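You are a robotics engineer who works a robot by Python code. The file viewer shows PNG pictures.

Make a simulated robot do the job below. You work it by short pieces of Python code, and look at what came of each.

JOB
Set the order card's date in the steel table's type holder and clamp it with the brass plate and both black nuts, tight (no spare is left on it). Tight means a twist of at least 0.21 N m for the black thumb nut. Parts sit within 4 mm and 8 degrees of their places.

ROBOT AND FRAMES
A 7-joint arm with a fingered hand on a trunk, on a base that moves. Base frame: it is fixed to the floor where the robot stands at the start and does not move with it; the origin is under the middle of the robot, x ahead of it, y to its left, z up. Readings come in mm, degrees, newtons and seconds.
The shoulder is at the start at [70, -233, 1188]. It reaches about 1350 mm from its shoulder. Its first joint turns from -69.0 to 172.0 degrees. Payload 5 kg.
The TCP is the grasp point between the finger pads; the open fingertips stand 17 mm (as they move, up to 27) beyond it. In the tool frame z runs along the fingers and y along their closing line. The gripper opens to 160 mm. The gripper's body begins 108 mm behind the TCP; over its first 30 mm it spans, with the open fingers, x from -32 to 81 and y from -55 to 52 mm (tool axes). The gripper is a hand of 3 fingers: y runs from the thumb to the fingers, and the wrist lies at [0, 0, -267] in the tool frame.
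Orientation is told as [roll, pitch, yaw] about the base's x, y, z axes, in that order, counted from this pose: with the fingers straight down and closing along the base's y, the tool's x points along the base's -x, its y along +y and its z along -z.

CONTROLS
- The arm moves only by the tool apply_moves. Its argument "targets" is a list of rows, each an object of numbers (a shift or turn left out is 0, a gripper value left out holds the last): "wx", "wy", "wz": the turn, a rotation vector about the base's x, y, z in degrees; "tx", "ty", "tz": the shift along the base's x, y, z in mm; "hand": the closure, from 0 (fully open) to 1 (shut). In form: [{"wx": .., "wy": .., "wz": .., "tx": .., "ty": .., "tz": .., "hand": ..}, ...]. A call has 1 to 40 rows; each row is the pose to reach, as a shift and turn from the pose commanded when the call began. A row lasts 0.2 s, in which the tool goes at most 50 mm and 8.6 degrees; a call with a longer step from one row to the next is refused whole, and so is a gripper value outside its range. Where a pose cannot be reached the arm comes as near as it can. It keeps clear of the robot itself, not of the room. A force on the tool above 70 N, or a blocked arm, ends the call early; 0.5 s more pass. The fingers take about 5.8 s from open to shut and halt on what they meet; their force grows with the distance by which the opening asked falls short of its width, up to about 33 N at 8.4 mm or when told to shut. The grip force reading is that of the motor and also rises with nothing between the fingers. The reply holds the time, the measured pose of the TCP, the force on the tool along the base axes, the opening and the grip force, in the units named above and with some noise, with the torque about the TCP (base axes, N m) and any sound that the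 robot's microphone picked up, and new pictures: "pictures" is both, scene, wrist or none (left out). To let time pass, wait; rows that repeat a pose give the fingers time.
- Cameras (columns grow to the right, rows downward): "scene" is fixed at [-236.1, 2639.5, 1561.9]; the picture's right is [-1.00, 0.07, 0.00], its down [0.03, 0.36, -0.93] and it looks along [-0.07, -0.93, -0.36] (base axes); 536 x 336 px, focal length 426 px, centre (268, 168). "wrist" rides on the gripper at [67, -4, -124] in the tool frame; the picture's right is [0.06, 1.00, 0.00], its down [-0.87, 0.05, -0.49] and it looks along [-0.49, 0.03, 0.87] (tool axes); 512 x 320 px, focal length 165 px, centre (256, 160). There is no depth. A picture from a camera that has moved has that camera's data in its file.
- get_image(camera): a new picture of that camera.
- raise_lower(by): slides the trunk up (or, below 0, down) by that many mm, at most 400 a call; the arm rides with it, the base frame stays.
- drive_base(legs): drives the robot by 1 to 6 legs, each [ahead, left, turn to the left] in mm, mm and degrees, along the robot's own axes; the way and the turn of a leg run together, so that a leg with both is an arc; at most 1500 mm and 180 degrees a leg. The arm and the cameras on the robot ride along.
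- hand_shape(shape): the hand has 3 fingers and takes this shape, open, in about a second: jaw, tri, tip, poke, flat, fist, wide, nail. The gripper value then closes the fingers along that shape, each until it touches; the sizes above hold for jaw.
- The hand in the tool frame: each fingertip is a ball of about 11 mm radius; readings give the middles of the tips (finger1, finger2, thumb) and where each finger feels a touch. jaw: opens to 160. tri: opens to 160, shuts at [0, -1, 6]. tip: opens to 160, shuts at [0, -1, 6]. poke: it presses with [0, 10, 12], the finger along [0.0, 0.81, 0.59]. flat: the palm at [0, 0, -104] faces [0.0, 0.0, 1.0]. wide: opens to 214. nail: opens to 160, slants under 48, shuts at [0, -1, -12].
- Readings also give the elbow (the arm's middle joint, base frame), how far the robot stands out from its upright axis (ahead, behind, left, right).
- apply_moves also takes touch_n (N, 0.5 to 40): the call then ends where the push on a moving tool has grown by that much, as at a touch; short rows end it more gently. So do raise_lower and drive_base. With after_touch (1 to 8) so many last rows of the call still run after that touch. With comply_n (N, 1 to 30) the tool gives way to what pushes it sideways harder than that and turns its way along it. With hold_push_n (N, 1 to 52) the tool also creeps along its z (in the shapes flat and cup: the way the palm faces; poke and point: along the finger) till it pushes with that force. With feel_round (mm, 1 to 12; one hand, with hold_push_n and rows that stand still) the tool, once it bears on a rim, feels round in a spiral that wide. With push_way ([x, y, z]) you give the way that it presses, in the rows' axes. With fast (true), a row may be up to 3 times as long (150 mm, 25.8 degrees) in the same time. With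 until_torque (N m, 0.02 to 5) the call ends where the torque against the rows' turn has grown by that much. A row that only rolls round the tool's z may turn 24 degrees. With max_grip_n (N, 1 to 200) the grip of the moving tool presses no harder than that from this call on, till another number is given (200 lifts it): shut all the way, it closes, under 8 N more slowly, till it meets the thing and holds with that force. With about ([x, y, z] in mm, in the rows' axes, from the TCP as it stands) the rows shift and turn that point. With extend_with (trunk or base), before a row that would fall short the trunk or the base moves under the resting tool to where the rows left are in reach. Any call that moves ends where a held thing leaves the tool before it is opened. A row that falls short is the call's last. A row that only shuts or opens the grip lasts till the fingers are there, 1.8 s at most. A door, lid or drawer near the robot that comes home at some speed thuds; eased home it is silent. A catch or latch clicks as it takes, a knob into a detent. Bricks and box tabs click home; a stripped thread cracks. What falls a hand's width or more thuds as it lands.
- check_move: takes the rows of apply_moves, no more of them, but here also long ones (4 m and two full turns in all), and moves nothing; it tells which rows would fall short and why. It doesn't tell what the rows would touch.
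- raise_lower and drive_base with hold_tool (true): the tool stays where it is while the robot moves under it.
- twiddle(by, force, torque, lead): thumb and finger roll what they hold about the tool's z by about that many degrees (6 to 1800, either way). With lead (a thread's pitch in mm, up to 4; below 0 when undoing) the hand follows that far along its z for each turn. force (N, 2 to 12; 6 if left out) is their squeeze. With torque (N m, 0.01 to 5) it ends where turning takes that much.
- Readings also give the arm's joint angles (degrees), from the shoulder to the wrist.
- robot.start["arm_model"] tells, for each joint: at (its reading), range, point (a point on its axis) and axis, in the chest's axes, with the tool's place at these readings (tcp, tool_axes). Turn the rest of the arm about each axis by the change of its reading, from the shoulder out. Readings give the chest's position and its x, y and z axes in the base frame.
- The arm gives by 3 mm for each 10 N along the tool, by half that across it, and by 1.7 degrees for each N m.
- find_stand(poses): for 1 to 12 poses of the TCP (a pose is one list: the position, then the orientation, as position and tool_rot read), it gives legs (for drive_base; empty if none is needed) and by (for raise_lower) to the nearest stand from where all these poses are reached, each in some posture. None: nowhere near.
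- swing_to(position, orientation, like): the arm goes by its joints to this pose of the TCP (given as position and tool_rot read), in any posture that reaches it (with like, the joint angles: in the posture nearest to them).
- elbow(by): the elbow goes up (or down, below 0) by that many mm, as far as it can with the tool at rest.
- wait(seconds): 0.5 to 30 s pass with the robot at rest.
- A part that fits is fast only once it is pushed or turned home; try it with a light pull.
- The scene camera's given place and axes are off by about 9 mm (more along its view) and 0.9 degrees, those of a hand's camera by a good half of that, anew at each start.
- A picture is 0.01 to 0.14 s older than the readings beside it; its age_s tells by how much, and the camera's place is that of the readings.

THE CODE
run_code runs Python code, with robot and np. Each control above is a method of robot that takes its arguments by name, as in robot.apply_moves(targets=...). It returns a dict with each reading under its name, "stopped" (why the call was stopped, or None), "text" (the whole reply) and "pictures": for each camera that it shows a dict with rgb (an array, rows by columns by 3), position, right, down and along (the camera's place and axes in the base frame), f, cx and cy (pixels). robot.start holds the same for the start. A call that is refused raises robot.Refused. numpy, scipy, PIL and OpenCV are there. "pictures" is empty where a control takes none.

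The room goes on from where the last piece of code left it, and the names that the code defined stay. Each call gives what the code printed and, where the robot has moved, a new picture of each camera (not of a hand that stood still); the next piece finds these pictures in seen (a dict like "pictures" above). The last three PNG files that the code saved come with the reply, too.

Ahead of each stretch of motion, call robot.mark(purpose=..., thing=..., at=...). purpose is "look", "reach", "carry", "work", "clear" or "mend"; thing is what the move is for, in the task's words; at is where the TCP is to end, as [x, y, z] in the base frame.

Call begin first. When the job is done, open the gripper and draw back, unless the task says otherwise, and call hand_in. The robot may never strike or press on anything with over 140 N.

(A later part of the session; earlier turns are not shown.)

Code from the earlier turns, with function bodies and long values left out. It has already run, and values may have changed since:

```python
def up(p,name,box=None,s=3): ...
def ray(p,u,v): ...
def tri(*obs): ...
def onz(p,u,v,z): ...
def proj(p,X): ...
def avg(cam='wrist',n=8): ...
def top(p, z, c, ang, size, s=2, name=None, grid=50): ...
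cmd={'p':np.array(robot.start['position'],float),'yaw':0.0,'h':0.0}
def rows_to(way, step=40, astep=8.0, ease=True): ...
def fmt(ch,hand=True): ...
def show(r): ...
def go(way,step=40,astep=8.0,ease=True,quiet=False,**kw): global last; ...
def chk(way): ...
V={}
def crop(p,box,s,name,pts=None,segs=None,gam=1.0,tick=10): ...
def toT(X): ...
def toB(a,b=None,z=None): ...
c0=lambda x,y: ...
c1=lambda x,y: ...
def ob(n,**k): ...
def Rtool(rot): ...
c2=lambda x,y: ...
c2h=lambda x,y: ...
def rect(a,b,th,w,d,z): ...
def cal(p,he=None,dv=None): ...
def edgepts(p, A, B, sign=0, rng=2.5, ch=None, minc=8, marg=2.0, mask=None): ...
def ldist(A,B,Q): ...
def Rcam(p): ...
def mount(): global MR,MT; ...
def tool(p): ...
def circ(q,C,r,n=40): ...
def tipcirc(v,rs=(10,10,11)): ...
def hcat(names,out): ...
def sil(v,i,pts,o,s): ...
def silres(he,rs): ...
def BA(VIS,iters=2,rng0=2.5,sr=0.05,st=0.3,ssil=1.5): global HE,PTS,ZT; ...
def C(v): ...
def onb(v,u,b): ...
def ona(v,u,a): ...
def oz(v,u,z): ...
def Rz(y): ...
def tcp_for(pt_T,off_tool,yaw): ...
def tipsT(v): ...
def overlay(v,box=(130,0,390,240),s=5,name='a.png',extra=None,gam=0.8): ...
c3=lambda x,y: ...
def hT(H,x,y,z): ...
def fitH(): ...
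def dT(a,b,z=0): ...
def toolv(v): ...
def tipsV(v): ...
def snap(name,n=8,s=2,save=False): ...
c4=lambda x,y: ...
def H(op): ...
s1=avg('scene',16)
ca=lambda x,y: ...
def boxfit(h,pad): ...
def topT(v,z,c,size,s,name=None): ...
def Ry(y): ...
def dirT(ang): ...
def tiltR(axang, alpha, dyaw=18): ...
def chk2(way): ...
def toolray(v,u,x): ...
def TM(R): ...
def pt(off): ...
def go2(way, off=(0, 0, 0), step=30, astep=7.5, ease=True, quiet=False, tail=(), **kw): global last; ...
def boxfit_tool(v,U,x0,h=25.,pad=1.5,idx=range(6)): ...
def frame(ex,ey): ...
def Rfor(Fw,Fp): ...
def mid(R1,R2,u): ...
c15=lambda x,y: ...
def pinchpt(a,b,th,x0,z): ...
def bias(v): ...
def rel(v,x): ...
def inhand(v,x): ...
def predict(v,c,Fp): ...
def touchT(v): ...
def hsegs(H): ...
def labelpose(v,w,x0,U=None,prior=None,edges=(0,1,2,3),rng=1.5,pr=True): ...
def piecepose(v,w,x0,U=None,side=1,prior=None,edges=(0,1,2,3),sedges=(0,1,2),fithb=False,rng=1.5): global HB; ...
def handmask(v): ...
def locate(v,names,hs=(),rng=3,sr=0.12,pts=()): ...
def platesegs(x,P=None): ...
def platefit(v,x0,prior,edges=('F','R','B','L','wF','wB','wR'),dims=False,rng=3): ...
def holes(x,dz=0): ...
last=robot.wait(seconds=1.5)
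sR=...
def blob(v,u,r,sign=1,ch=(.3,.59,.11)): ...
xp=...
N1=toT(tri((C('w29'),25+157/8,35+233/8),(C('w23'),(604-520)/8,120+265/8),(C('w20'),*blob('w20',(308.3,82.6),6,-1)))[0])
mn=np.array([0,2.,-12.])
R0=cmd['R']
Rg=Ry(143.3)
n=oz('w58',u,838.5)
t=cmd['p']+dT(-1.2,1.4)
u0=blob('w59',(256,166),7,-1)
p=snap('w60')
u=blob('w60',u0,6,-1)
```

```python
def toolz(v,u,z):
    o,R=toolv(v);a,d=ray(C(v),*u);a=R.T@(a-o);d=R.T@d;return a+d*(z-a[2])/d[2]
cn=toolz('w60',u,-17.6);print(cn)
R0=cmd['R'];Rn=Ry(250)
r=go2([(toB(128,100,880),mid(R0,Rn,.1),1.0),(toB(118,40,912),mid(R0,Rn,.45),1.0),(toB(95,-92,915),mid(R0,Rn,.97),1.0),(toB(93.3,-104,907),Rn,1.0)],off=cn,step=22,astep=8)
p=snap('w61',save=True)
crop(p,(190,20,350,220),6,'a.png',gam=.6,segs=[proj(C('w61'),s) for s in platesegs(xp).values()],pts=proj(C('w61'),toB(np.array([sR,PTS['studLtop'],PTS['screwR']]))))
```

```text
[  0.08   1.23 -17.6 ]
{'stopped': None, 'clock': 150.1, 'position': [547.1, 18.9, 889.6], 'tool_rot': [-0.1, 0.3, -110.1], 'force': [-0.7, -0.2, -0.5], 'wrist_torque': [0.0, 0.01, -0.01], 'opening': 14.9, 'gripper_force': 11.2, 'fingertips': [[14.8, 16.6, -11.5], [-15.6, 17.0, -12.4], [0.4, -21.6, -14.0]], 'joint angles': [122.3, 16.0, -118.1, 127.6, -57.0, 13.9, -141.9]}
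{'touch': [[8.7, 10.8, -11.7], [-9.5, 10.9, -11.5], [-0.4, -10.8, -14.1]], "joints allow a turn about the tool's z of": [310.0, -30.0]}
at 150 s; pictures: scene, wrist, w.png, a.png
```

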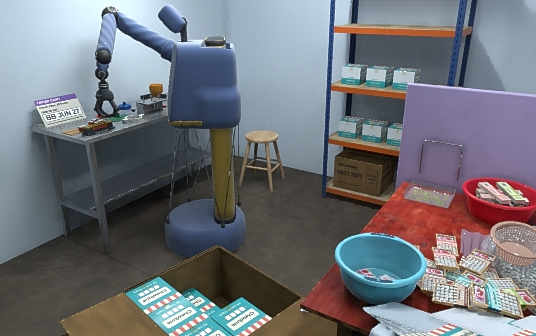

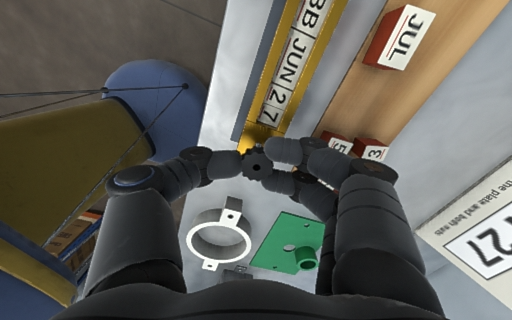

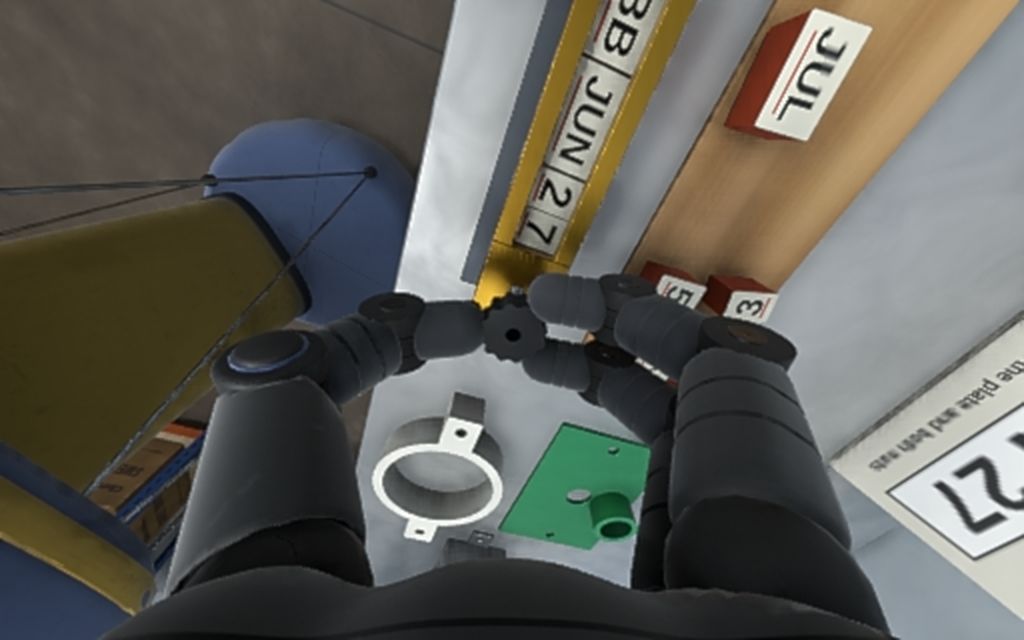

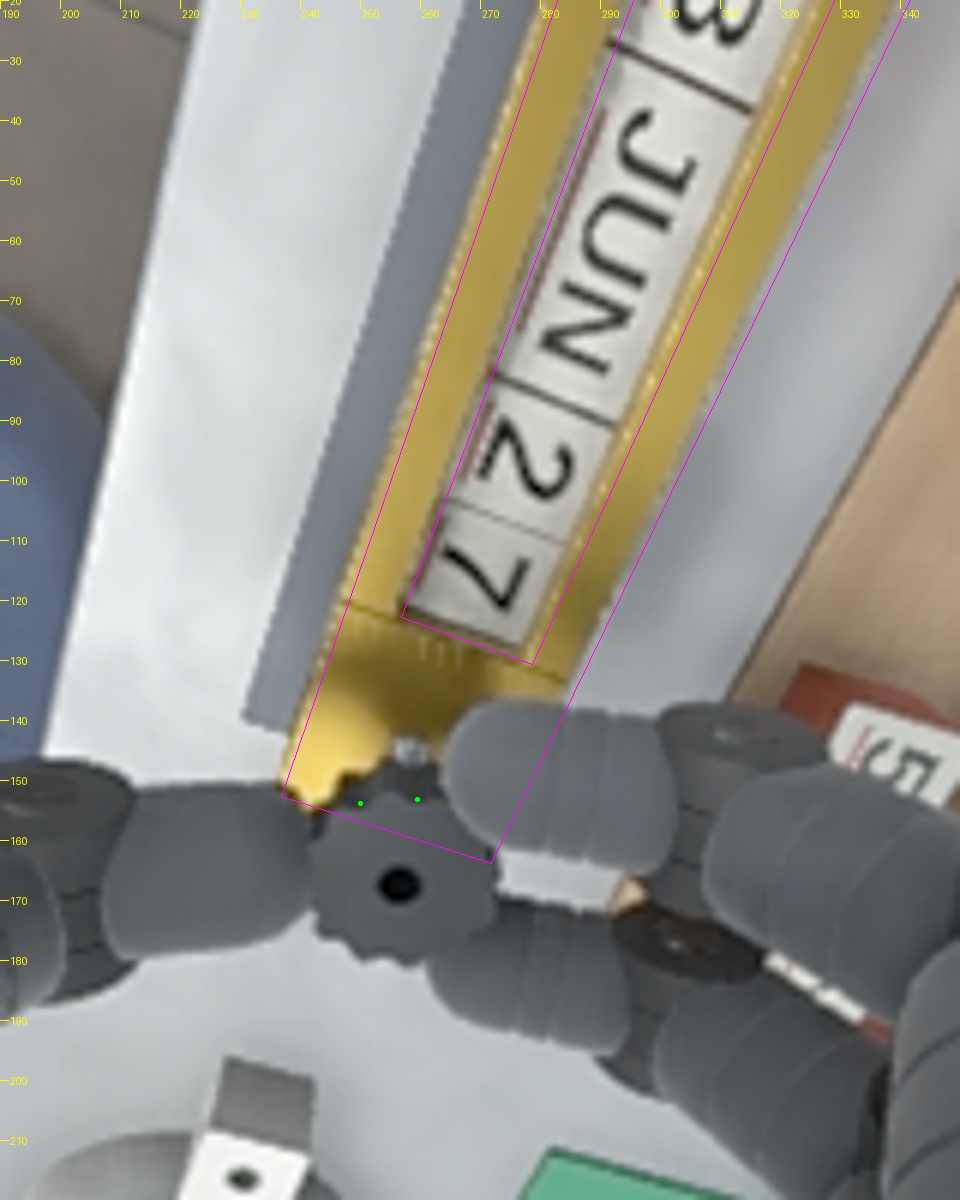

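```python
_hs2=hsegs
def hsegs(H):
    S=_hs2(H);S.update({'p'+k:s for k,s in platesegs(np.array([18.4,-103.9,866.4,0,0,0])).items()})
    S['s27']=toB(np.array([[53.45,-113,858.8],[53.45,-95,858.8]]));return S
u=blob('w61',u,6,-1)
locate('w61',['JUL'],['btF','bFR','beR','pF','pB','pwR'],rng=3.5)
cn=toolz('w61',u,-17.6);o,R=toolv('w61');print(cn,toT(o+R@cn),toT(o+R@(cn+[0,0,18])),oz('w61',(273,106.6),858.8),oz('w61',(258.5,145.5),867))
```

```text
w61 dv [ 0.05 -0.02  0.14  0.68  1.12 -1.07] tcp T [  95.1  -106.61  891.43] vs cmd [ 1.37 -1.46  2.03] [('JUL', 33, 0.5), ('JUL', 17, 0.3), ('JUL', 50, -0.2), ('JUL', 20, 0.2), ('btF', 86, -0.1), ('bFR', 23, -0.0), ('beR', 6, -0.1), ('pF', 126, 0.5), ('pB', 104, 0.5)]
[  0.1    1.23 -17.6 ] [  94.71 -105.41  909.03] [  94.66 -105.46  891.03] [  53.95 -103.84  858.8 ] [  93.53 -103.9   867.  ]
at 150 s; pictures: none, as the robot has not moved
```

```python
q0=pt(cn)+dT(-1.2,1.45)
r=go2([(q0+[0,0,-4],None,1.0),(q0+[0,0,-18],None,1.0)],off=cn,step=1.5,touch_n=2.5,ease=False)
p=snap('w62');u=blob('w62',u,6,-1)
locate('w62',['JUL'],['btF','bFR','beR','pF','pB','pwR'],rng=3.5)
def nutat(v,u,z=-17.6):
    o,R=toolv(v);k=toolz(v,u,z);print(v,'nut px',u,'tool',k,'T',toT(o+R@k));return toT(o+R@k)
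nutat('w62',u);crop(p,(210,105,310,205),8,'a.png',gam=.5,pts=[u])
```

```text
{'stopped': "stopped in row 13: the force on the tool changed by as much as was asked; the commanded pose now lies on the row's line, as far along as the tool got", 'clock': 153.3, 'position': [550.0, 17.7, 872.4], 'tool_rot': [0.3, -0.1, -110.3], 'force': [-0.5, -1.6, -1.8], 'wrist_torque': [0.0, 0.01, -0.01], 'opening': 14.4, 'gripper_force': 12.7, 'fingertips': [[14.8, 16.6, -11.5], [-15.6, 17.0, -12.4], [0.4, -21.6, -14.0]], 'joint angles': [121.1, 15.1, -119.2, 127.3, -56.7, 12.0, -141.8]}
{'touch': [[8.9, 10.7, -12.2], [-8.6, 11.0, -11.8], [-0.2, -11.0, -14.3]], "joints allow a turn about the tool's z of": [310.0, -30.0], 'stopped in row 13': "the force on the tool changed by as much as was asked; the commanded pose now lies on the row's line, as far along as the tool got"}
w62 dv [ 0.07  0.    0.14  0.21  0.5  -0.55] tcp T [  93.52 -105.35  873.09] vs cmd [ 0.99 -1.65  0.69] [('JUL', 35, 0.6), ('JUL', 18, 0.5), ('JUL', 58, -0.3), ('JUL', 12, 0.4), ('btF', 89, -0.1), ('bFR', 25, 0.0), ('beR', 1, -0.5), ('pF', 127, 0.4), ('pB', 111, 0.6), ('pwR', 9, 0.9)]
w62 nut px [256.58 167.58] tool [  0.12   1.2  -17.6 ] T [  93.11 -104.36  890.7 ]
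at 153 s; pictures: scene, wrist, a.png
```

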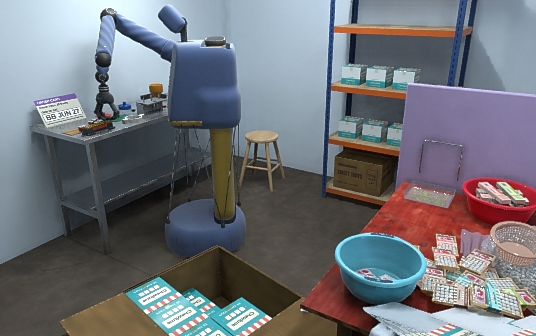

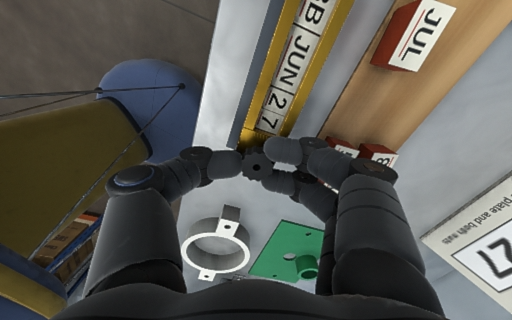

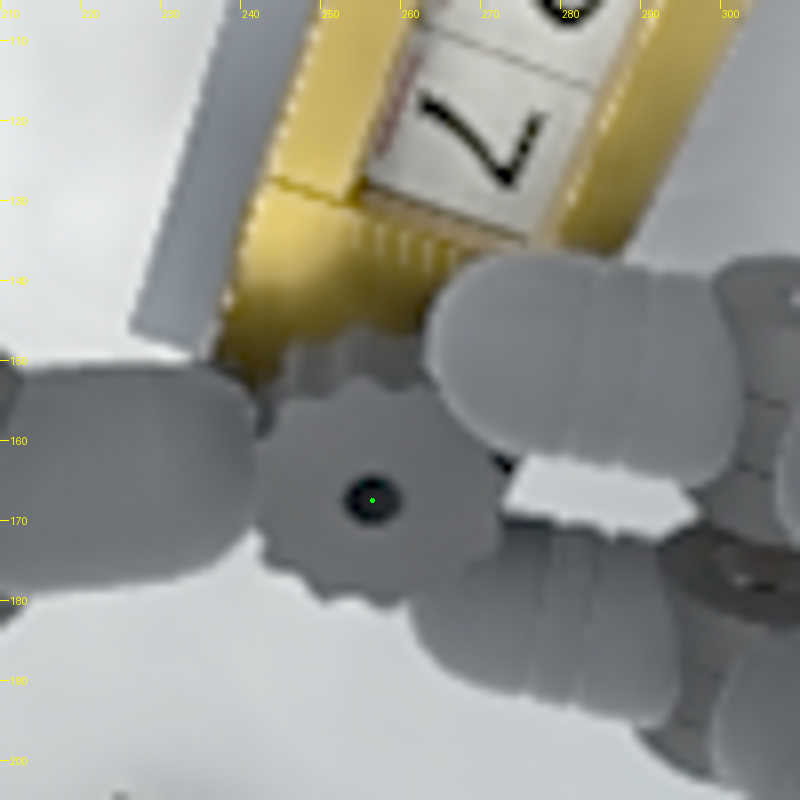

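```python
def turn(deg,hand=1.0,dz=0.,center=None,per=22.,shift=None,**kw):
    global last
    n=int(np.ceil(abs(deg)/per));w=np.ones(n+1);w[0]=w[-1]=.5
    if n<2: w=np.ones(1)
    ss=np.cumsum(w)/w.sum();rows=[]
    for s in ss:
        d=dict(wz=float(deg*s))
        if hand is not None: d['hand']=float(hand)
        if dz: d['tz']=float(dz*s)
        if shift is not None: d['tx'],d['ty']=float(shift[0]*s),float(shift[1]*s)
        rows.append(d)
    ab=TM(cmd['R'])@np.array([center[0],center[1],0]) if center is not None else np.zeros(3)
    if center is not None: kw['about']=ab.tolist()
    j0=last['joint angles'][6]
    r=robot.apply_moves(targets=rows,**kw);last=r
    done=deg if not r['stopped'] else -(r['joint angles'][6]-j0)
    cmd['R']=Ry(done)*cmd['R'];cmd['p']=cmd['p']+ab-Ry(done).apply(ab)+np.array([0,0,dz])*done/deg
    if shift is not None: cmd['p'][:2]+=np.array(shift[:2])*done/deg
    if hand is not None: cmd['h']=hand
    if 'hold_push_n' in kw: cmd['p'][2]=r['position'][2]
    print('turned',round(done,1));show(r);return r
robot.mark(purpose='work',thing='black thumb nut',at=(cmd['p']-[0,0,6]).tolist())
try: r=turn(-300,center=cn,hold_push_n=3,until_torque=0.15)
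except robot.Refused as e: print('refused',e)
p=snap('w63',save=True);u=blob('w63',u,6,-1);nutat('w63',u)
```

```text
turned -300
{'stopped': None, 'clock': 158.1, 'position': [549.2, 16.4, 871.4], 'tool_rot': [0.1, 0.3, -50.2], 'force': [-2.0, -2.1, 3.4], 'wrist_torque': [0.01, -0.01, 0.05], 'opening': 14.8, 'gripper_force': 12.2, 'fingertips': [[15.7, 15.8, -12.4], [-15.2, 16.8, -12.3], [0.4, -21.6, -14.0]], 'joint angles': [103.7, 21.0, -99.1, 126.1, -79.0, 7.7, 155.1]}
{'touch': [[8.3, 10.1, -12.6], [-8.8, 9.9, -12.0], [-0.1, -12.3, -14.2]], "joints allow a turn about the tool's z of": [10.0, -330.0]}
w63 nut px [255.65 168.44] tool [ -0.75   0.51 -17.6 ] T [  94.01 -103.73  889.22]
at 158 s; pictures: scene, wrist, w.png
```

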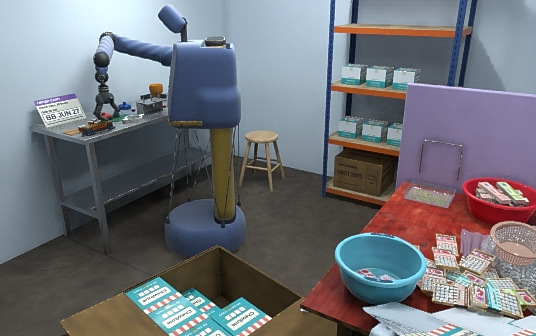

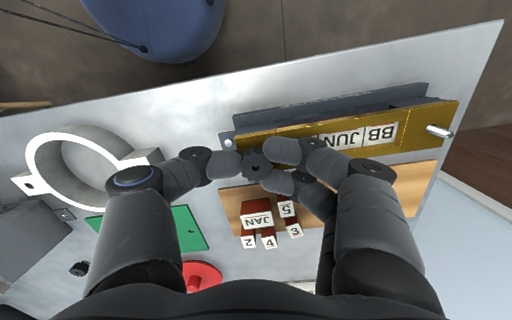

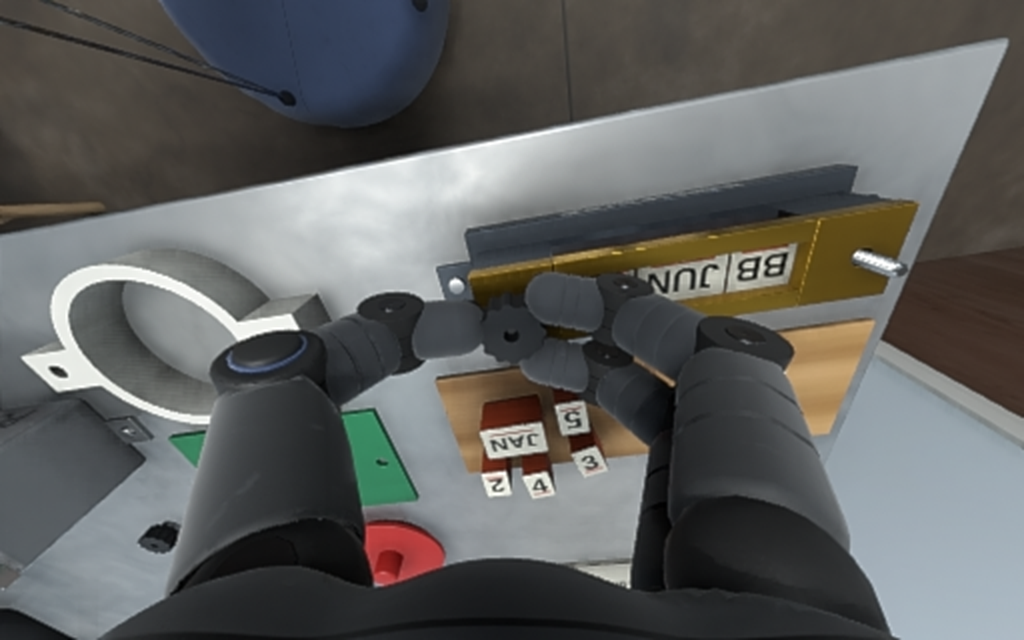

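```python
RSN=['btF','bFR','beR','pF','pB','pwR']
def rewind(deg,dz=0.,shift=None):
    go2([(None,None,None)],tail=(H(29),),quiet=True)
    return turn(deg,hand=None,center=cn,per=23,dz=dz,shift=shift)
def regrip(f=12): return go2([(None,None,None)],tail=(1.0,),max_grip_n=f,quiet=True)
r=rewind(315,shift=(-0.3,-0.5))
p=snap('w64');u=blob('w64',u,7,-1);locate('w64',['JUL'],RSN,rng=3.5);print(u,ona('w64',u,93.2),toT(toolv('w64')[0]))
crop(p,(210,105,310,205),8,'a.png',gam=.5,pts=[u])
regrip();r=turn(-315,center=cn,hold_push_n=2,until_torque=0.15)
```

```text
turned 315
{'stopped': None, 'clock': 163.3, 'position': [549.1, 18.2, 870.1], 'tool_rot': [0.1, -0.1, -94.9], 'force': [-0.2, 0.3, -0.5], 'wrist_torque': [-0.01, 0.01, -0.03], 'opening': 28.0, 'gripper_force': 0.0, 'fingertips': [[15.2, 24.8, -12.3], [-15.3, 25.2, -12.0], [-0.2, -26.7, -13.2]], 'joint angles': [120.7, 15.2, -119.0, 127.2, -57.0, 11.9, -157.3]}
{"joints allow a turn about the tool's z of": [330.0, -10.0]}
w64 dv [-0.07  0.17  0.21 -0.04  0.14  0.14] tcp T [  93.36 -105.54  869.57] vs cmd [-0.03 -2.05 -1.83] [('JUL', 24, 0.6), ('JUL', 16, 0.1), ('JUL', 48, -0.4), ('JUL', 17, 0.3), ('btF', 100, 0.0), ('bFR', 27, 0.3), ('beR', 9, -1.1), ('pF', 100, 0.2), ('pB', 154, 0.2), ('pwR', 11, -0.8)]
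[256.97 170.06] [  93.2  -103.99  889.53] [  93.36 -105.54  869.57]
turned -315
{'stopped': None, 'clock': 169.8, 'position': [550.6, 16.1, 866.9], 'tool_rot': [0.3, 0.2, -50.3], 'force': [-1.4, 0.7, 2.9], 'wrist_torque': [0.01, -0.02, 0.03], 'opening': 15.3, 'gripper_force': 11.9, 'fingertips': [[14.5, 16.2, -12.6], [-15.4, 16.2, -13.1], [0.6, -21.6, -14.7]], 'joint angles': [102.8, 21.2, -98.4, 126.3, -79.8, 7.0, 155.2]}
{'touch': [[9.0, 11.4, -11.8], [-8.1, 9.8, -14.0], [0.2, -10.8, -13.8]], "joints allow a turn about the tool's z of": [10.0, -330.0]}
at 170 s; pictures: scene, wrist, a.png
```

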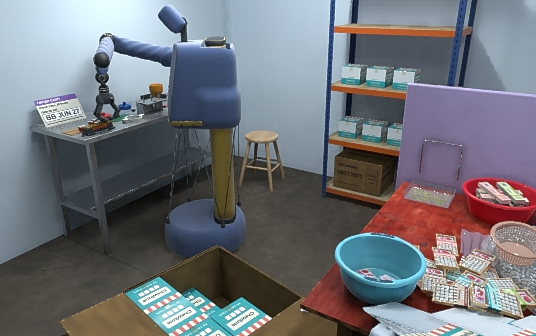

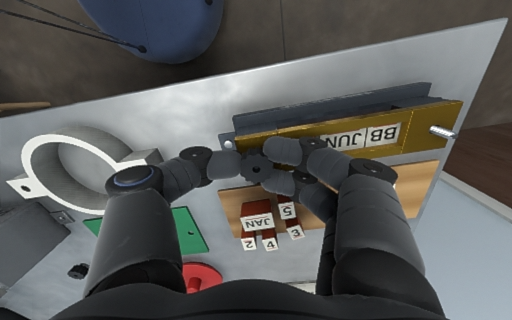

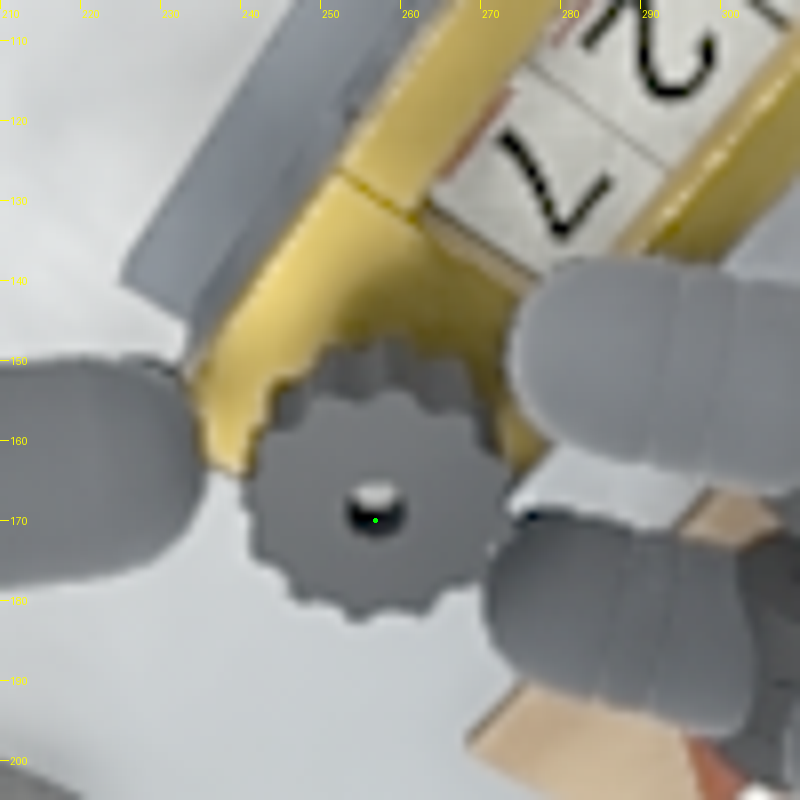

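```python
r=rewind(315,dz=2.5)
p=snap('w65');locate('w65',['JUL'],RSN,rng=3.5)
crop(p,(225,135,290,200),10,'a.png',gam=.5)
regrip(16);r=turn(-315,center=cn,dz=-1.5,until_torque=0.12)
```

```text
turned 315
{'stopped': None, 'clock': 174.7, 'position': [548.5, 17.6, 869.2], 'tool_rot': [0.1, 0.1, -94.8], 'force': [-0.5, 0.9, -0.7], 'wrist_torque': [-0.01, -0.03, 0.01], 'opening': 28.9, 'gripper_force': 0.0, 'fingertips': [[15.8, 24.9, -11.9], [-15.2, 24.7, -12.0], [-0.6, -27.5, -14.0]], 'joint angles': [119.9, 15.7, -118.4, 127.3, -57.7, 11.5, -157.5]}
{"joints allow a turn about the tool's z of": [330.0, -10.0]}
w65 dv [-0.12  0.22  0.13  0.84 -0.69  0.65] tcp T [  93.92 -104.95  868.82] vs cmd [ 0.53 -1.46 -0.58] [('JUL', 12, 0.8), ('JUL', 16, -0.0), ('JUL', 46, -0.9), ('JUL', 17, -0.0), ('btF', 100, 0.1), ('bFR', 27, 0.1), ('beR', 9, -0.9), ('pF', 77, 0.1), ('pB', 157, 0.2), ('pwR', 11, -0.5)]
turned -315
{'stopped': None, 'clock': 179.9, 'position': [550.8, 14.9, 867.8], 'tool_rot': [0.1, -0.1, -50.3], 'force': [0.4, -0.2, 0.0], 'wrist_torque': [0.02, 0.0, 0.01], 'opening': 13.6, 'gripper_force': 15.9, 'fingertips': [[15.5, 16.9, -11.7], [-14.5, 15.9, -11.8], [0.4, -19.5, -13.3]], 'joint angles': [110.3, 19.5, -107.1, 126.7, -70.8, 9.0, 156.2]}
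{'touch': [[7.9, 11.0, -12.4], [-10.0, 10.3, -11.0], [0.2, -11.3, -13.5]], "joints allow a turn about the tool's z of": [10.0, -330.0]}
at 180 s; pictures: scene, wrist, a.png
```

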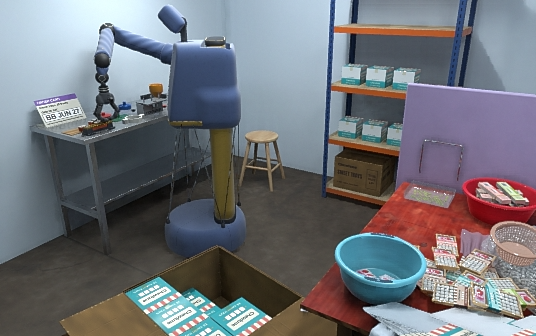

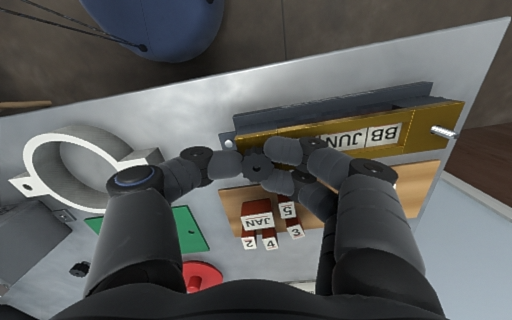

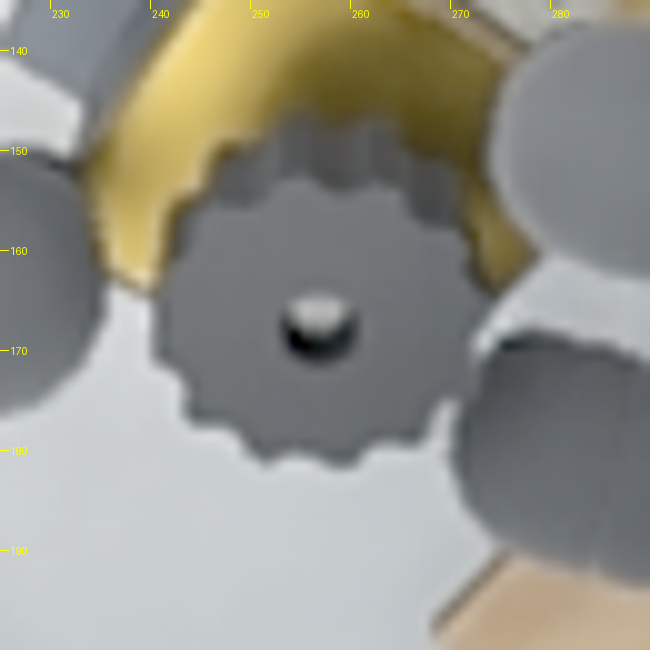

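```python
names=[]
for k in range(3):
    r=rewind(315,dz=0.6)
    p=snap('s%d'%k);crop(p,(235,145,280,190),10,'t%d.png'%k,gam=.5);names.append('t%d.png'%k)
    regrip(16);r=turn(-315,center=cn,dz=-0.8,until_torque=0.12)
    if r['stopped'] or abs(r['wrist_torque'][2])>0.1: break
hcat(names,'a.png');print(r['text'])
```

```text
turned 315
{'stopped': None, 'clock': 184.8, 'position': [550.0, 19.6, 868.9], 'tool_rot': [-0.2, 0.0, -94.9], 'force': [0.3, -0.8, 0.3], 'wrist_torque': [0.0, 0.03, 0.02], 'opening': 28.6, 'gripper_force': 0.0, 'fingertips': [[15.3, 24.2, -11.4], [-15.7, 25.8, -11.9], [0.0, -25.8, -13.5]], 'joint angles': [123.3, 13.7, -122.5, 127.3, -52.6, 12.6, -156.8]}
{"joints allow a turn about the tool's z of": [330.0, -10.0]}
turned -315
{'stopped': None, 'clock': 189.7, 'position': [549.9, 16.4, 866.8], 'tool_rot': [-0.1, 0.1, -50.2], 'force': [-3.7, 0.7, 0.1], 'wrist_torque': [0.0, -0.04, 0.02], 'opening': 13.8, 'gripper_force': 16.3, 'fingertips': [[14.7, 16.7, -11.9], [-15.2, 16.1, -11.1], [0.4, -21.1, -13.7]], 'joint angles': [110.1, 19.4, -107.2, 126.5, -70.7, 9.2, 156.0]}
{'touch': [[9.8, 10.4, -12.1], [-9.9, 10.1, -11.8], [-0.4, -11.8, -14.1]], "joints allow a turn about the tool's z of": [10.0, -330.0]}
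turned 315
{'stopped': None, 'clock': 194.7, 'position': [549.0, 16.8, 867.9], 'tool_rot': [0.0, 0.0, -95.0], 'force': [-0.5, 0.3, -0.5], 'wrist_torque': [0.01, 0.01, 0.05], 'opening': 29.0, 'gripper_force': 0.1, 'fingertips': [[14.4, 25.0, -12.0], [-15.7, 25.4, -12.1], [-0.8, -26.1, -13.1]], 'joint angles': [123.6, 13.6, -122.7, 127.3, -52.4, 12.6, -156.6]}
{"joints allow a turn about the tool's z of": [330.0, -10.0]}
turned -297.5
{'stopped': 'stopped in row 16: the torque grew by the amount asked; the commanded pose is now the measured one', 'clock': 199.9, 'position': [551.1, 16.3, 867.1], 'tool_rot': [0.2, 0.2, -35.4], 'force': [0.1, -1.9, -0.8], 'wrist_torque': [0.03, 0.01, -0.13], 'opening': 14.2, 'gripper_force': 16.1, 'fingertips': [[15.4, 15.9, -12.4], [-15.1, 16.1, -11.9], [0.9, -20.2, -13.6]], 'joint angles': [110.7, 19.5, -107.7, 126.7, -69.9, 9.2, 141.1]}
{'touch': [[9.1, 11.0, -11.9], [-9.8, 10.1, -12.3], [0.6, -11.9, -13.7]], "joints allow a turn about the tool's z of": [30.0, -310.0], 'stopped in row 16': 'the torque grew by the amount asked; the commanded pose is now the measured one'}
clock: 199.9
position: [551.1, 16.3, 867.1]
tool_rot: [0.2, 0.2, -35.4]
force: [0.1, -1.9, -0.8]
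wrist_torque: [0.03, 0.01, -0.13]
opening: 14.2
gripper_force: 16.1
shape: nail
fingertips: [[15.4, 15.9, -12.4], [-15.1, 16.1, -11.9], [0.9, -20.2, -13.6]]
touch: [[9.1, 11.0, -11.9], [-9.8, 10.1, -12.3], [0.6, -11.9, -13.7]]
joint angles: [110.7, 19.5, -107.7, 126.7, -69.9, 9.2, 141.1]
elbow: [579.7, -386.1, 1365.3]
joints allow a turn about the tool's z of: [30.0, -310.0]
trunk travel left (down, up): [-576.0, 364.0]
robot x, y, heading: [-0.3, 0.4, 0.0]
stands out: [670.0, 280.0, 280.0, 478.0]
chest position: [5.0, -3.5, 1184.7]
chest axes: [[1.0, 0.0, -0.0044], [0.0, 1.0, 0.0025], [0.0044, -0.0025, 1.0]]
stopped in row 16: the torque grew by the amount asked; the commanded pose is now the measured one
at 200 s; pictures: scene, wrist, a.png
```

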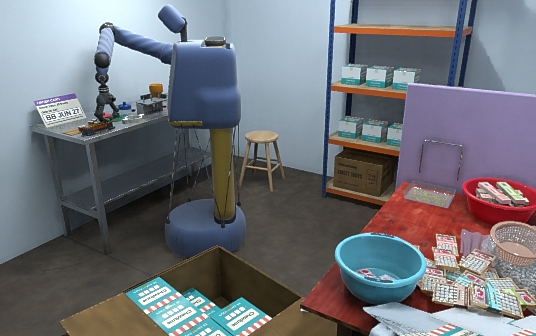

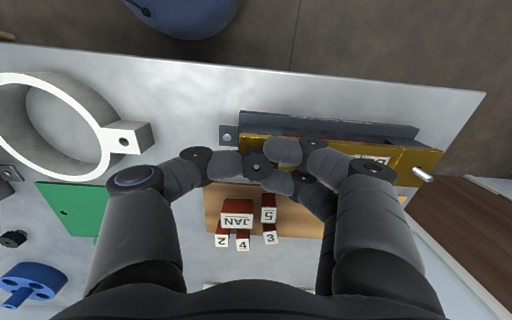

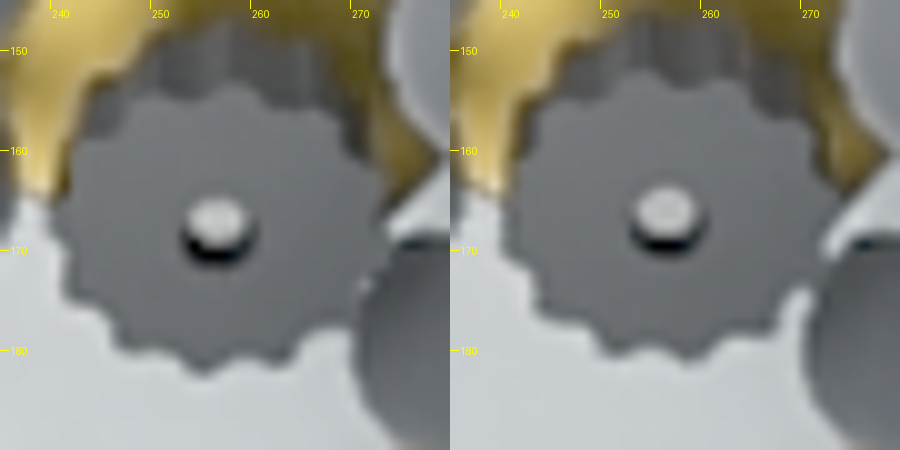

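```python
cmd['p']=np.array(r['position']);cmd['R']=Ry(r['tool_rot'][2])
def nudge(deg,**kw):
    global last
    r=robot.apply_moves(targets=[dict(wz=deg/2,hand=1.),dict(wz=deg,hand=1.)],**kw);last=r;cmd['R']=Ry(deg)*cmd['R']
    print(r['tool_rot'][2],r['wrist_torque'],r['force'],r['gripper_force'],r['stopped'],{k:v for k,v in r.items() if 'sound' in k or 'heard' in k});return r
p=snap('n0');crop(p,(230,140,290,195),8,'t0.png',gam=.5)
for k in range(5):
    r=nudge(-4,max_grip_n=28)
    if r['wrist_torque'][2]>0.3 or r['stopped']: break
p=snap('n1');crop(p,(230,140,290,195),8,'t1.png',gam=.5);hcat(['t0.png','t1.png'],'a.png');print(r['text'])
```

```text
-39.1 [0.04, 0.04, 0.1] [2.8, -2.7, -0.1] 28.2 None {}
-42.8 [0.01, -0.02, 0.36] [0.3, -1.0, -0.4] 28.2 None {}
clock: 201.5
position: [549.6, 15.8, 866.9]
tool_rot: [0.0, 0.4, -42.8]
force: [0.3, -1.0, -0.4]
wrist_torque: [0.01, -0.02, 0.36]
opening: 12.7
gripper_force: 28.2
shape: nail
fingertips: [[15.3, 14.7, -12.7], [-15.1, 16.1, -11.9], [0.3, -19.5, -14.3]]
touch: [[9.2, 11.4, -11.9], [-10.8, 10.2, -11.8], [0.9, -10.3, -14.2]]
joint angles: [110.2, 19.6, -107.2, 126.6, -70.5, 9.3, 148.5]
elbow: [580.6, -389.1, 1362.6]
joints allow a turn about the tool's z of: [20.0, -320.0]
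trunk travel left (down, up): [-576.0, 364.0]
robot x, y, heading: [-0.3, 0.4, 0.0]
stands out: [671.0, 280.0, 280.0, 479.0]
chest position: [5.0, -3.8, 1184.7]
chest axes: [[1.0, 0.0, -0.0044], [0.0, 1.0, 0.0028], [0.0044, -0.0028, 1.0]]
at 201 s; pictures: scene, wrist, a.png
```

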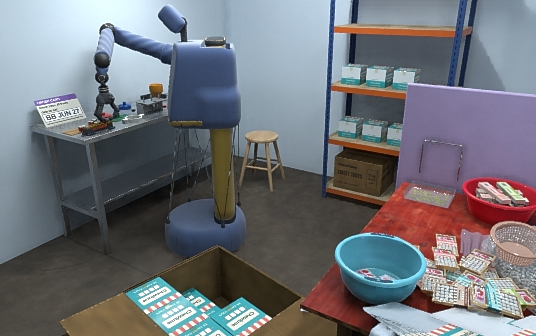

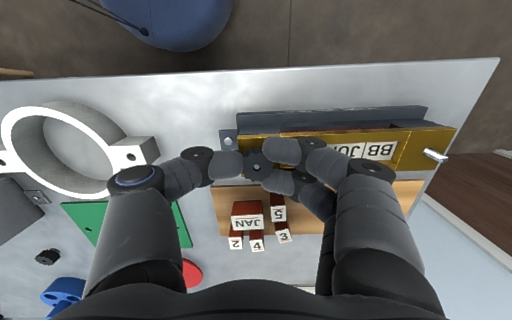

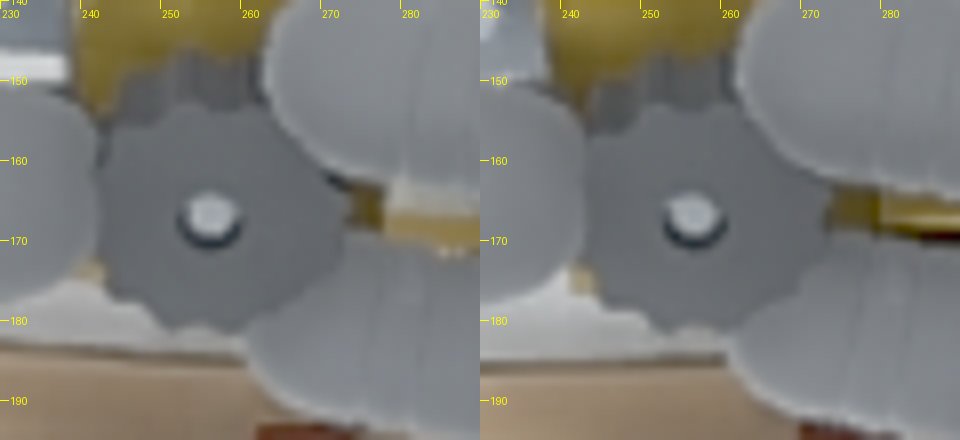

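```python
crop(V['n1'],(0,110,130,320),5,'a.png',gam=.6);crop(V['w15'],(370,30,512,240),5,'b.png',gam=.7)
print('nut2',oz('w15',(437.3,130.7),838.5),oz('n1',(43,260),838.5))
fb=oz('w15',(471,122),823);print('funnel base',fb,'blue',oz('w15',(404,88),822))
S1=dict(s1)
print('scene px of base, nut2',proj(S1,toB(fb)),proj(S1,toB(oz('w15',(437.3,130.7),838.5))),(25+867/8,75+277/8),'funnel top',(25+1047/8,75+72/8),'mm/px',np.linalg.norm(toB(fb)-S1['position'])/426)
```

```text
nut2 [453.4  95.  838.5] [459.61  91.02 838.5 ]
funnel base [694.81  95.58 823.  ] blue [503.01 218.03 822.  ]
scene px of base, nut2 [160.1  109.97] [134.91 114.39] (133.375, 109.625) funnel top (155.875, 84.0) mm/px 7.885147793216477
at 201 s; pictures: a.png, b.png
```

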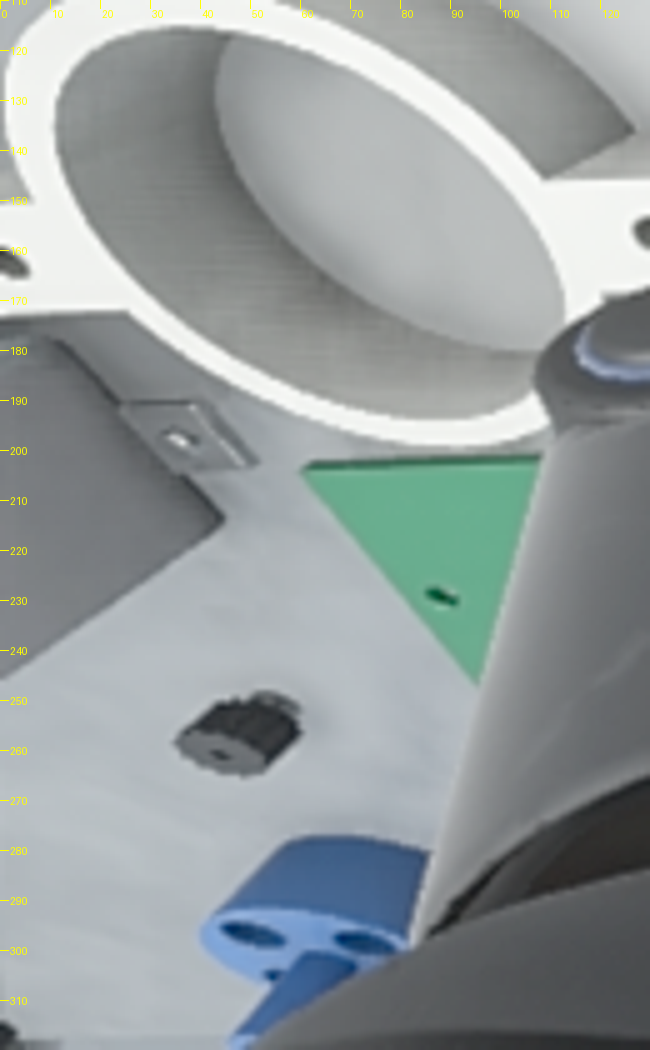

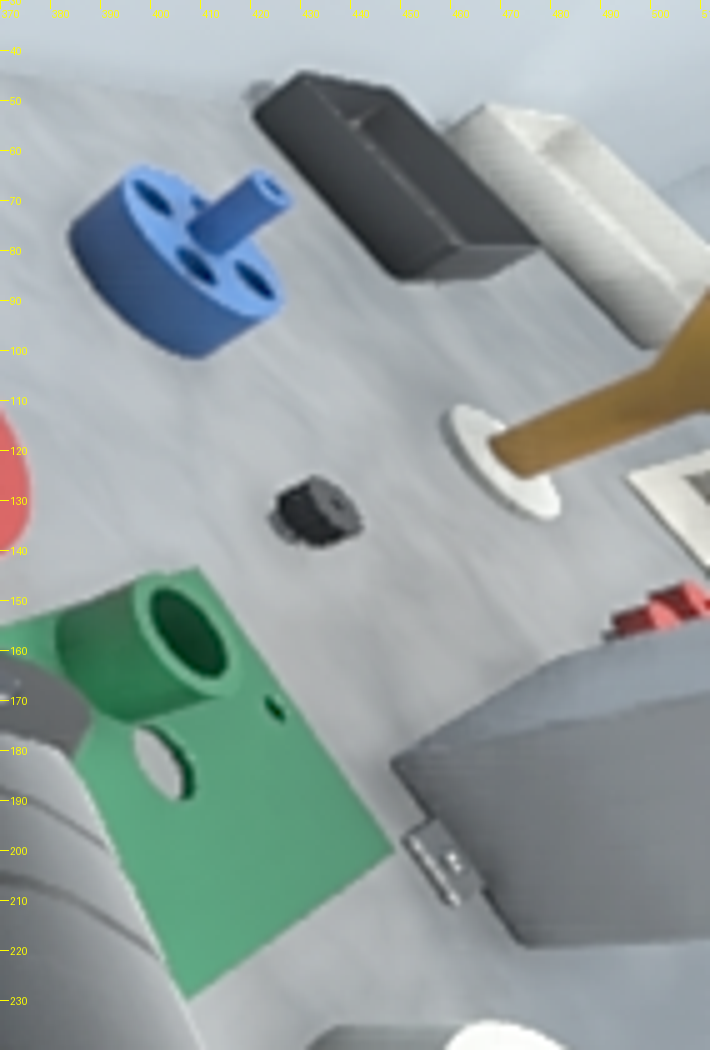

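```python
N2=np.array([456.,95,838.5])
robot.mark(purpose='clear',thing='black thumb nut',at=(cmd['p']+[0,0,28]).tolist())
r=go2([(None,None,None)],tail=(H(32),),quiet=True)
p=snap('n2');crop(p,(215,125,305,205),8,'b.png',gam=.5)
robot.mark(purpose='reach',thing='second black thumb nut',at=(toB(N2[0],N2[1],833)-TM(Ry(143.3))@mn).tolist())
q=pt(mn);y0=cmd['R'].as_euler('xyz',degrees=True)[2]
cmd['yaw']=y0
W=[(cmd['p']+[0,0,24],y0,None),(cmd['p']+dT(20,18,38),y0+22,None),(toB(300,62,905),95,None),(toB(440,93,888),138,None),(toB(N2[0],N2[1],862)-TM(Ry(143.3))@mn,143.3,None)]
chk([(w[0],w[1]) for w in W])
r=go(W,step=28,astep=8);cmd['R']=Ry(cmd['yaw'])
p=snap('w70');u=blob('w70',proj(C('w70'),toB(N2)),6,-1);n=oz('w70',u,838.5);print(u,n,tipsV('w70')-n)
crop(p,(190,90,330,210),7,'a.png',gam=.5,pts=[u])
```

```text
every row is in reach
fingertips at the last pose, as now bent (base frame): [[490.0, -422.0, 862.0], [466.0, -404.0, 861.0], [510.0, -368.0, 863.0]]
{'stopped': None, 'clock': 208.5, 'position': [493.7, -390.3, 849.7], 'tool_rot': [0.0, 0.1, 143.4], 'force': [-0.3, -0.6, 0.4], 'wrist_torque': [0.01, -0.02, 0.02], 'opening': 32.5, 'gripper_force': 0.1, 'fingertips': [[15.1, 26.5, -12.1], [-15.4, 27.0, -10.9], [0.2, -29.1, -12.8]], 'joint angles': [124.6, 68.4, -127.4, 138.3, -77.9, 4.1, -77.0]}
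{"joints allow a turn about the tool's z of": [250.0, -90.0]}
[260.5  150.59] [459.16  95.3  838.5 ] [[ 21.75  13.65  23.39]
 [ 22.26 -16.84  22.18]
 [-33.84  -1.27  24.21]]
at 208 s; pictures: scene, wrist, b.png, a.png
```

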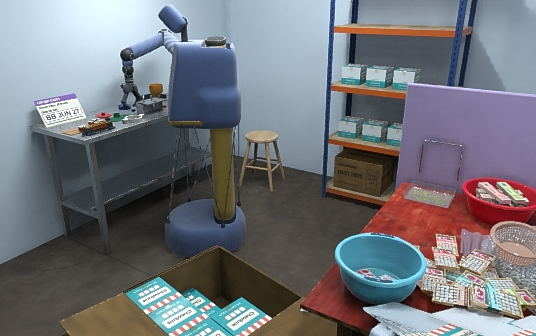

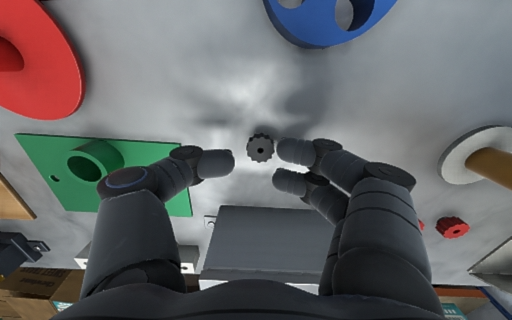

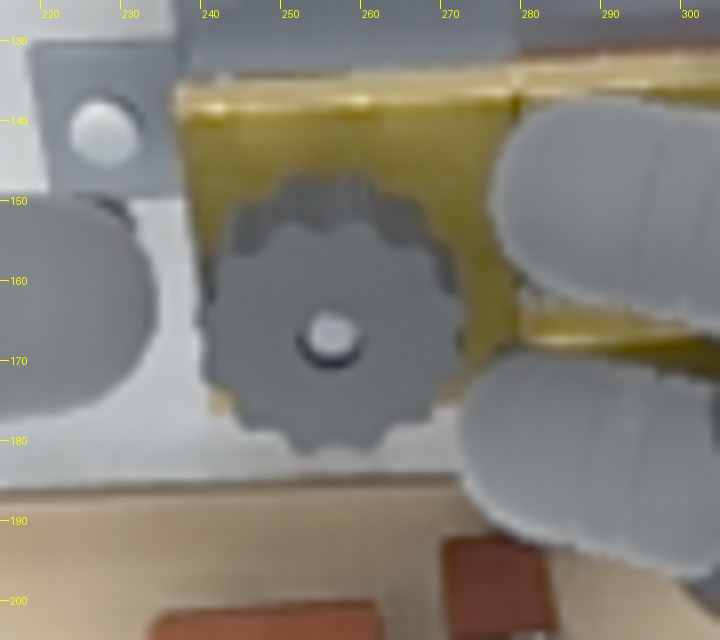

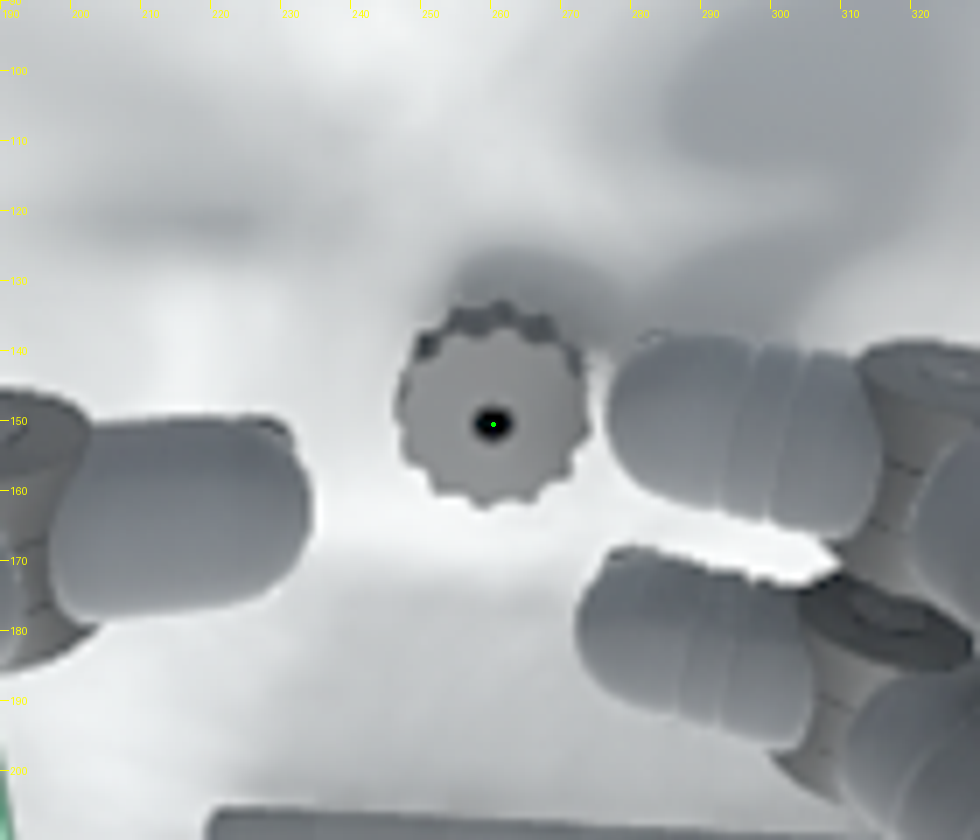

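```python
t=cmd['p']+dT(3.8,1.2);t[2]=821.0
r=go2([(t+[0,0,14],None,None),(t,None,None)],step=6,touch_n=4)
r=go2([(None,None,None)],tail=(1.0,),max_grip_n=12)
p=snap('w71');u0=blob('w71',(256,167),7,-1);print(u0,oz('w71',u0,838.5),tipsV('w71'));crop(p,(220,125,295,200),8,'t1.png',gam=.5,pts=[u0])
robot.mark(purpose='carry',thing='second black thumb nut',at=toB(-56.7,-105,873).tolist())
r=go2([(cmd['p']+[0,0,18],None,1.0)],step=7)
p=snap('w72');u=blob('w72',u0,6,-1);print(u,toolz('w72',u,-17.6));crop(p,(220,125,295,200),8,'t2.png',gam=.5,pts=[u]);hcat(['t1.png','t2.png'],'a.png')
```

```text
{'stopped': None, 'clock': 210.2, 'position': [492.7, -393.7, 821.5], 'tool_rot': [0.0, 0.2, 143.3], 'force': [-1.2, 0.1, 0.5], 'wrist_torque': [0.04, 0.02, 0.0], 'opening': 32.5, 'gripper_force': 0.1, 'fingertips': [[15.1, 26.5, -12.1], [-15.4, 27.0, -10.9], [0.2, -29.1, -12.8]], 'joint angles': [121.3, 68.8, -128.1, 137.8, -76.3, 0.5, -77.8]}
{"joints allow a turn about the tool's z of": [250.0, -90.0]}
{'stopped': None, 'clock': 211.9, 'position': [492.7, -393.7, 821.6], 'tool_rot': [0.0, 0.2, 143.3], 'force': [0.1, 0.5, -0.1], 'wrist_torque': [-0.03, 0.02, -0.01], 'opening': 15.4, 'gripper_force': 8.9, 'fingertips': [[14.9, 17.0, -12.0], [-15.0, 17.3, -11.8], [-0.1, -21.9, -14.4]], 'joint angles': [121.3, 68.8, -128.1, 137.8, -76.3, 0.5, -77.8]}
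{'mean force': [-0.17, 0.1, 0.26], 'touch': [[7.8, 10.9, -11.9], [-9.0, 10.7, -12.2], [0.8, -11.8, -13.2]], "joints allow a turn about the tool's z of": [250.0, -90.0]}
[256.79 166.53] [459.08  94.74 838.5 ] [[474.69 109.3  834.16]
 [474.98  79.4  833.91]
 [435.79  94.31 836.65]]
{'stopped': None, 'clock': 213.1, 'position': [493.1, -395.1, 839.4], 'tool_rot': [0.0, 0.2, 143.3], 'force': [0.0, -0.9, -0.2], 'wrist_torque': [0.03, 0.03, -0.03], 'opening': 14.6, 'gripper_force': 8.4, 'fingertips': [[14.9, 17.0, -12.0], [-15.7, 16.0, -12.1], [-0.1, -21.9, -14.4]], 'joint angles': [124.0, 68.9, -128.3, 138.2, -77.3, 2.7, -77.6]}
{'touch': [[8.4, 11.4, -12.4], [-8.8, 9.6, -12.0], [0.5, -11.4, -12.7]], "joints allow a turn about the tool's z of": [250.0, -90.0]}
[256.46 166.82] [  0.83   1.06 -17.6 ]
at 213 s; pictures: scene, wrist, a.png
```

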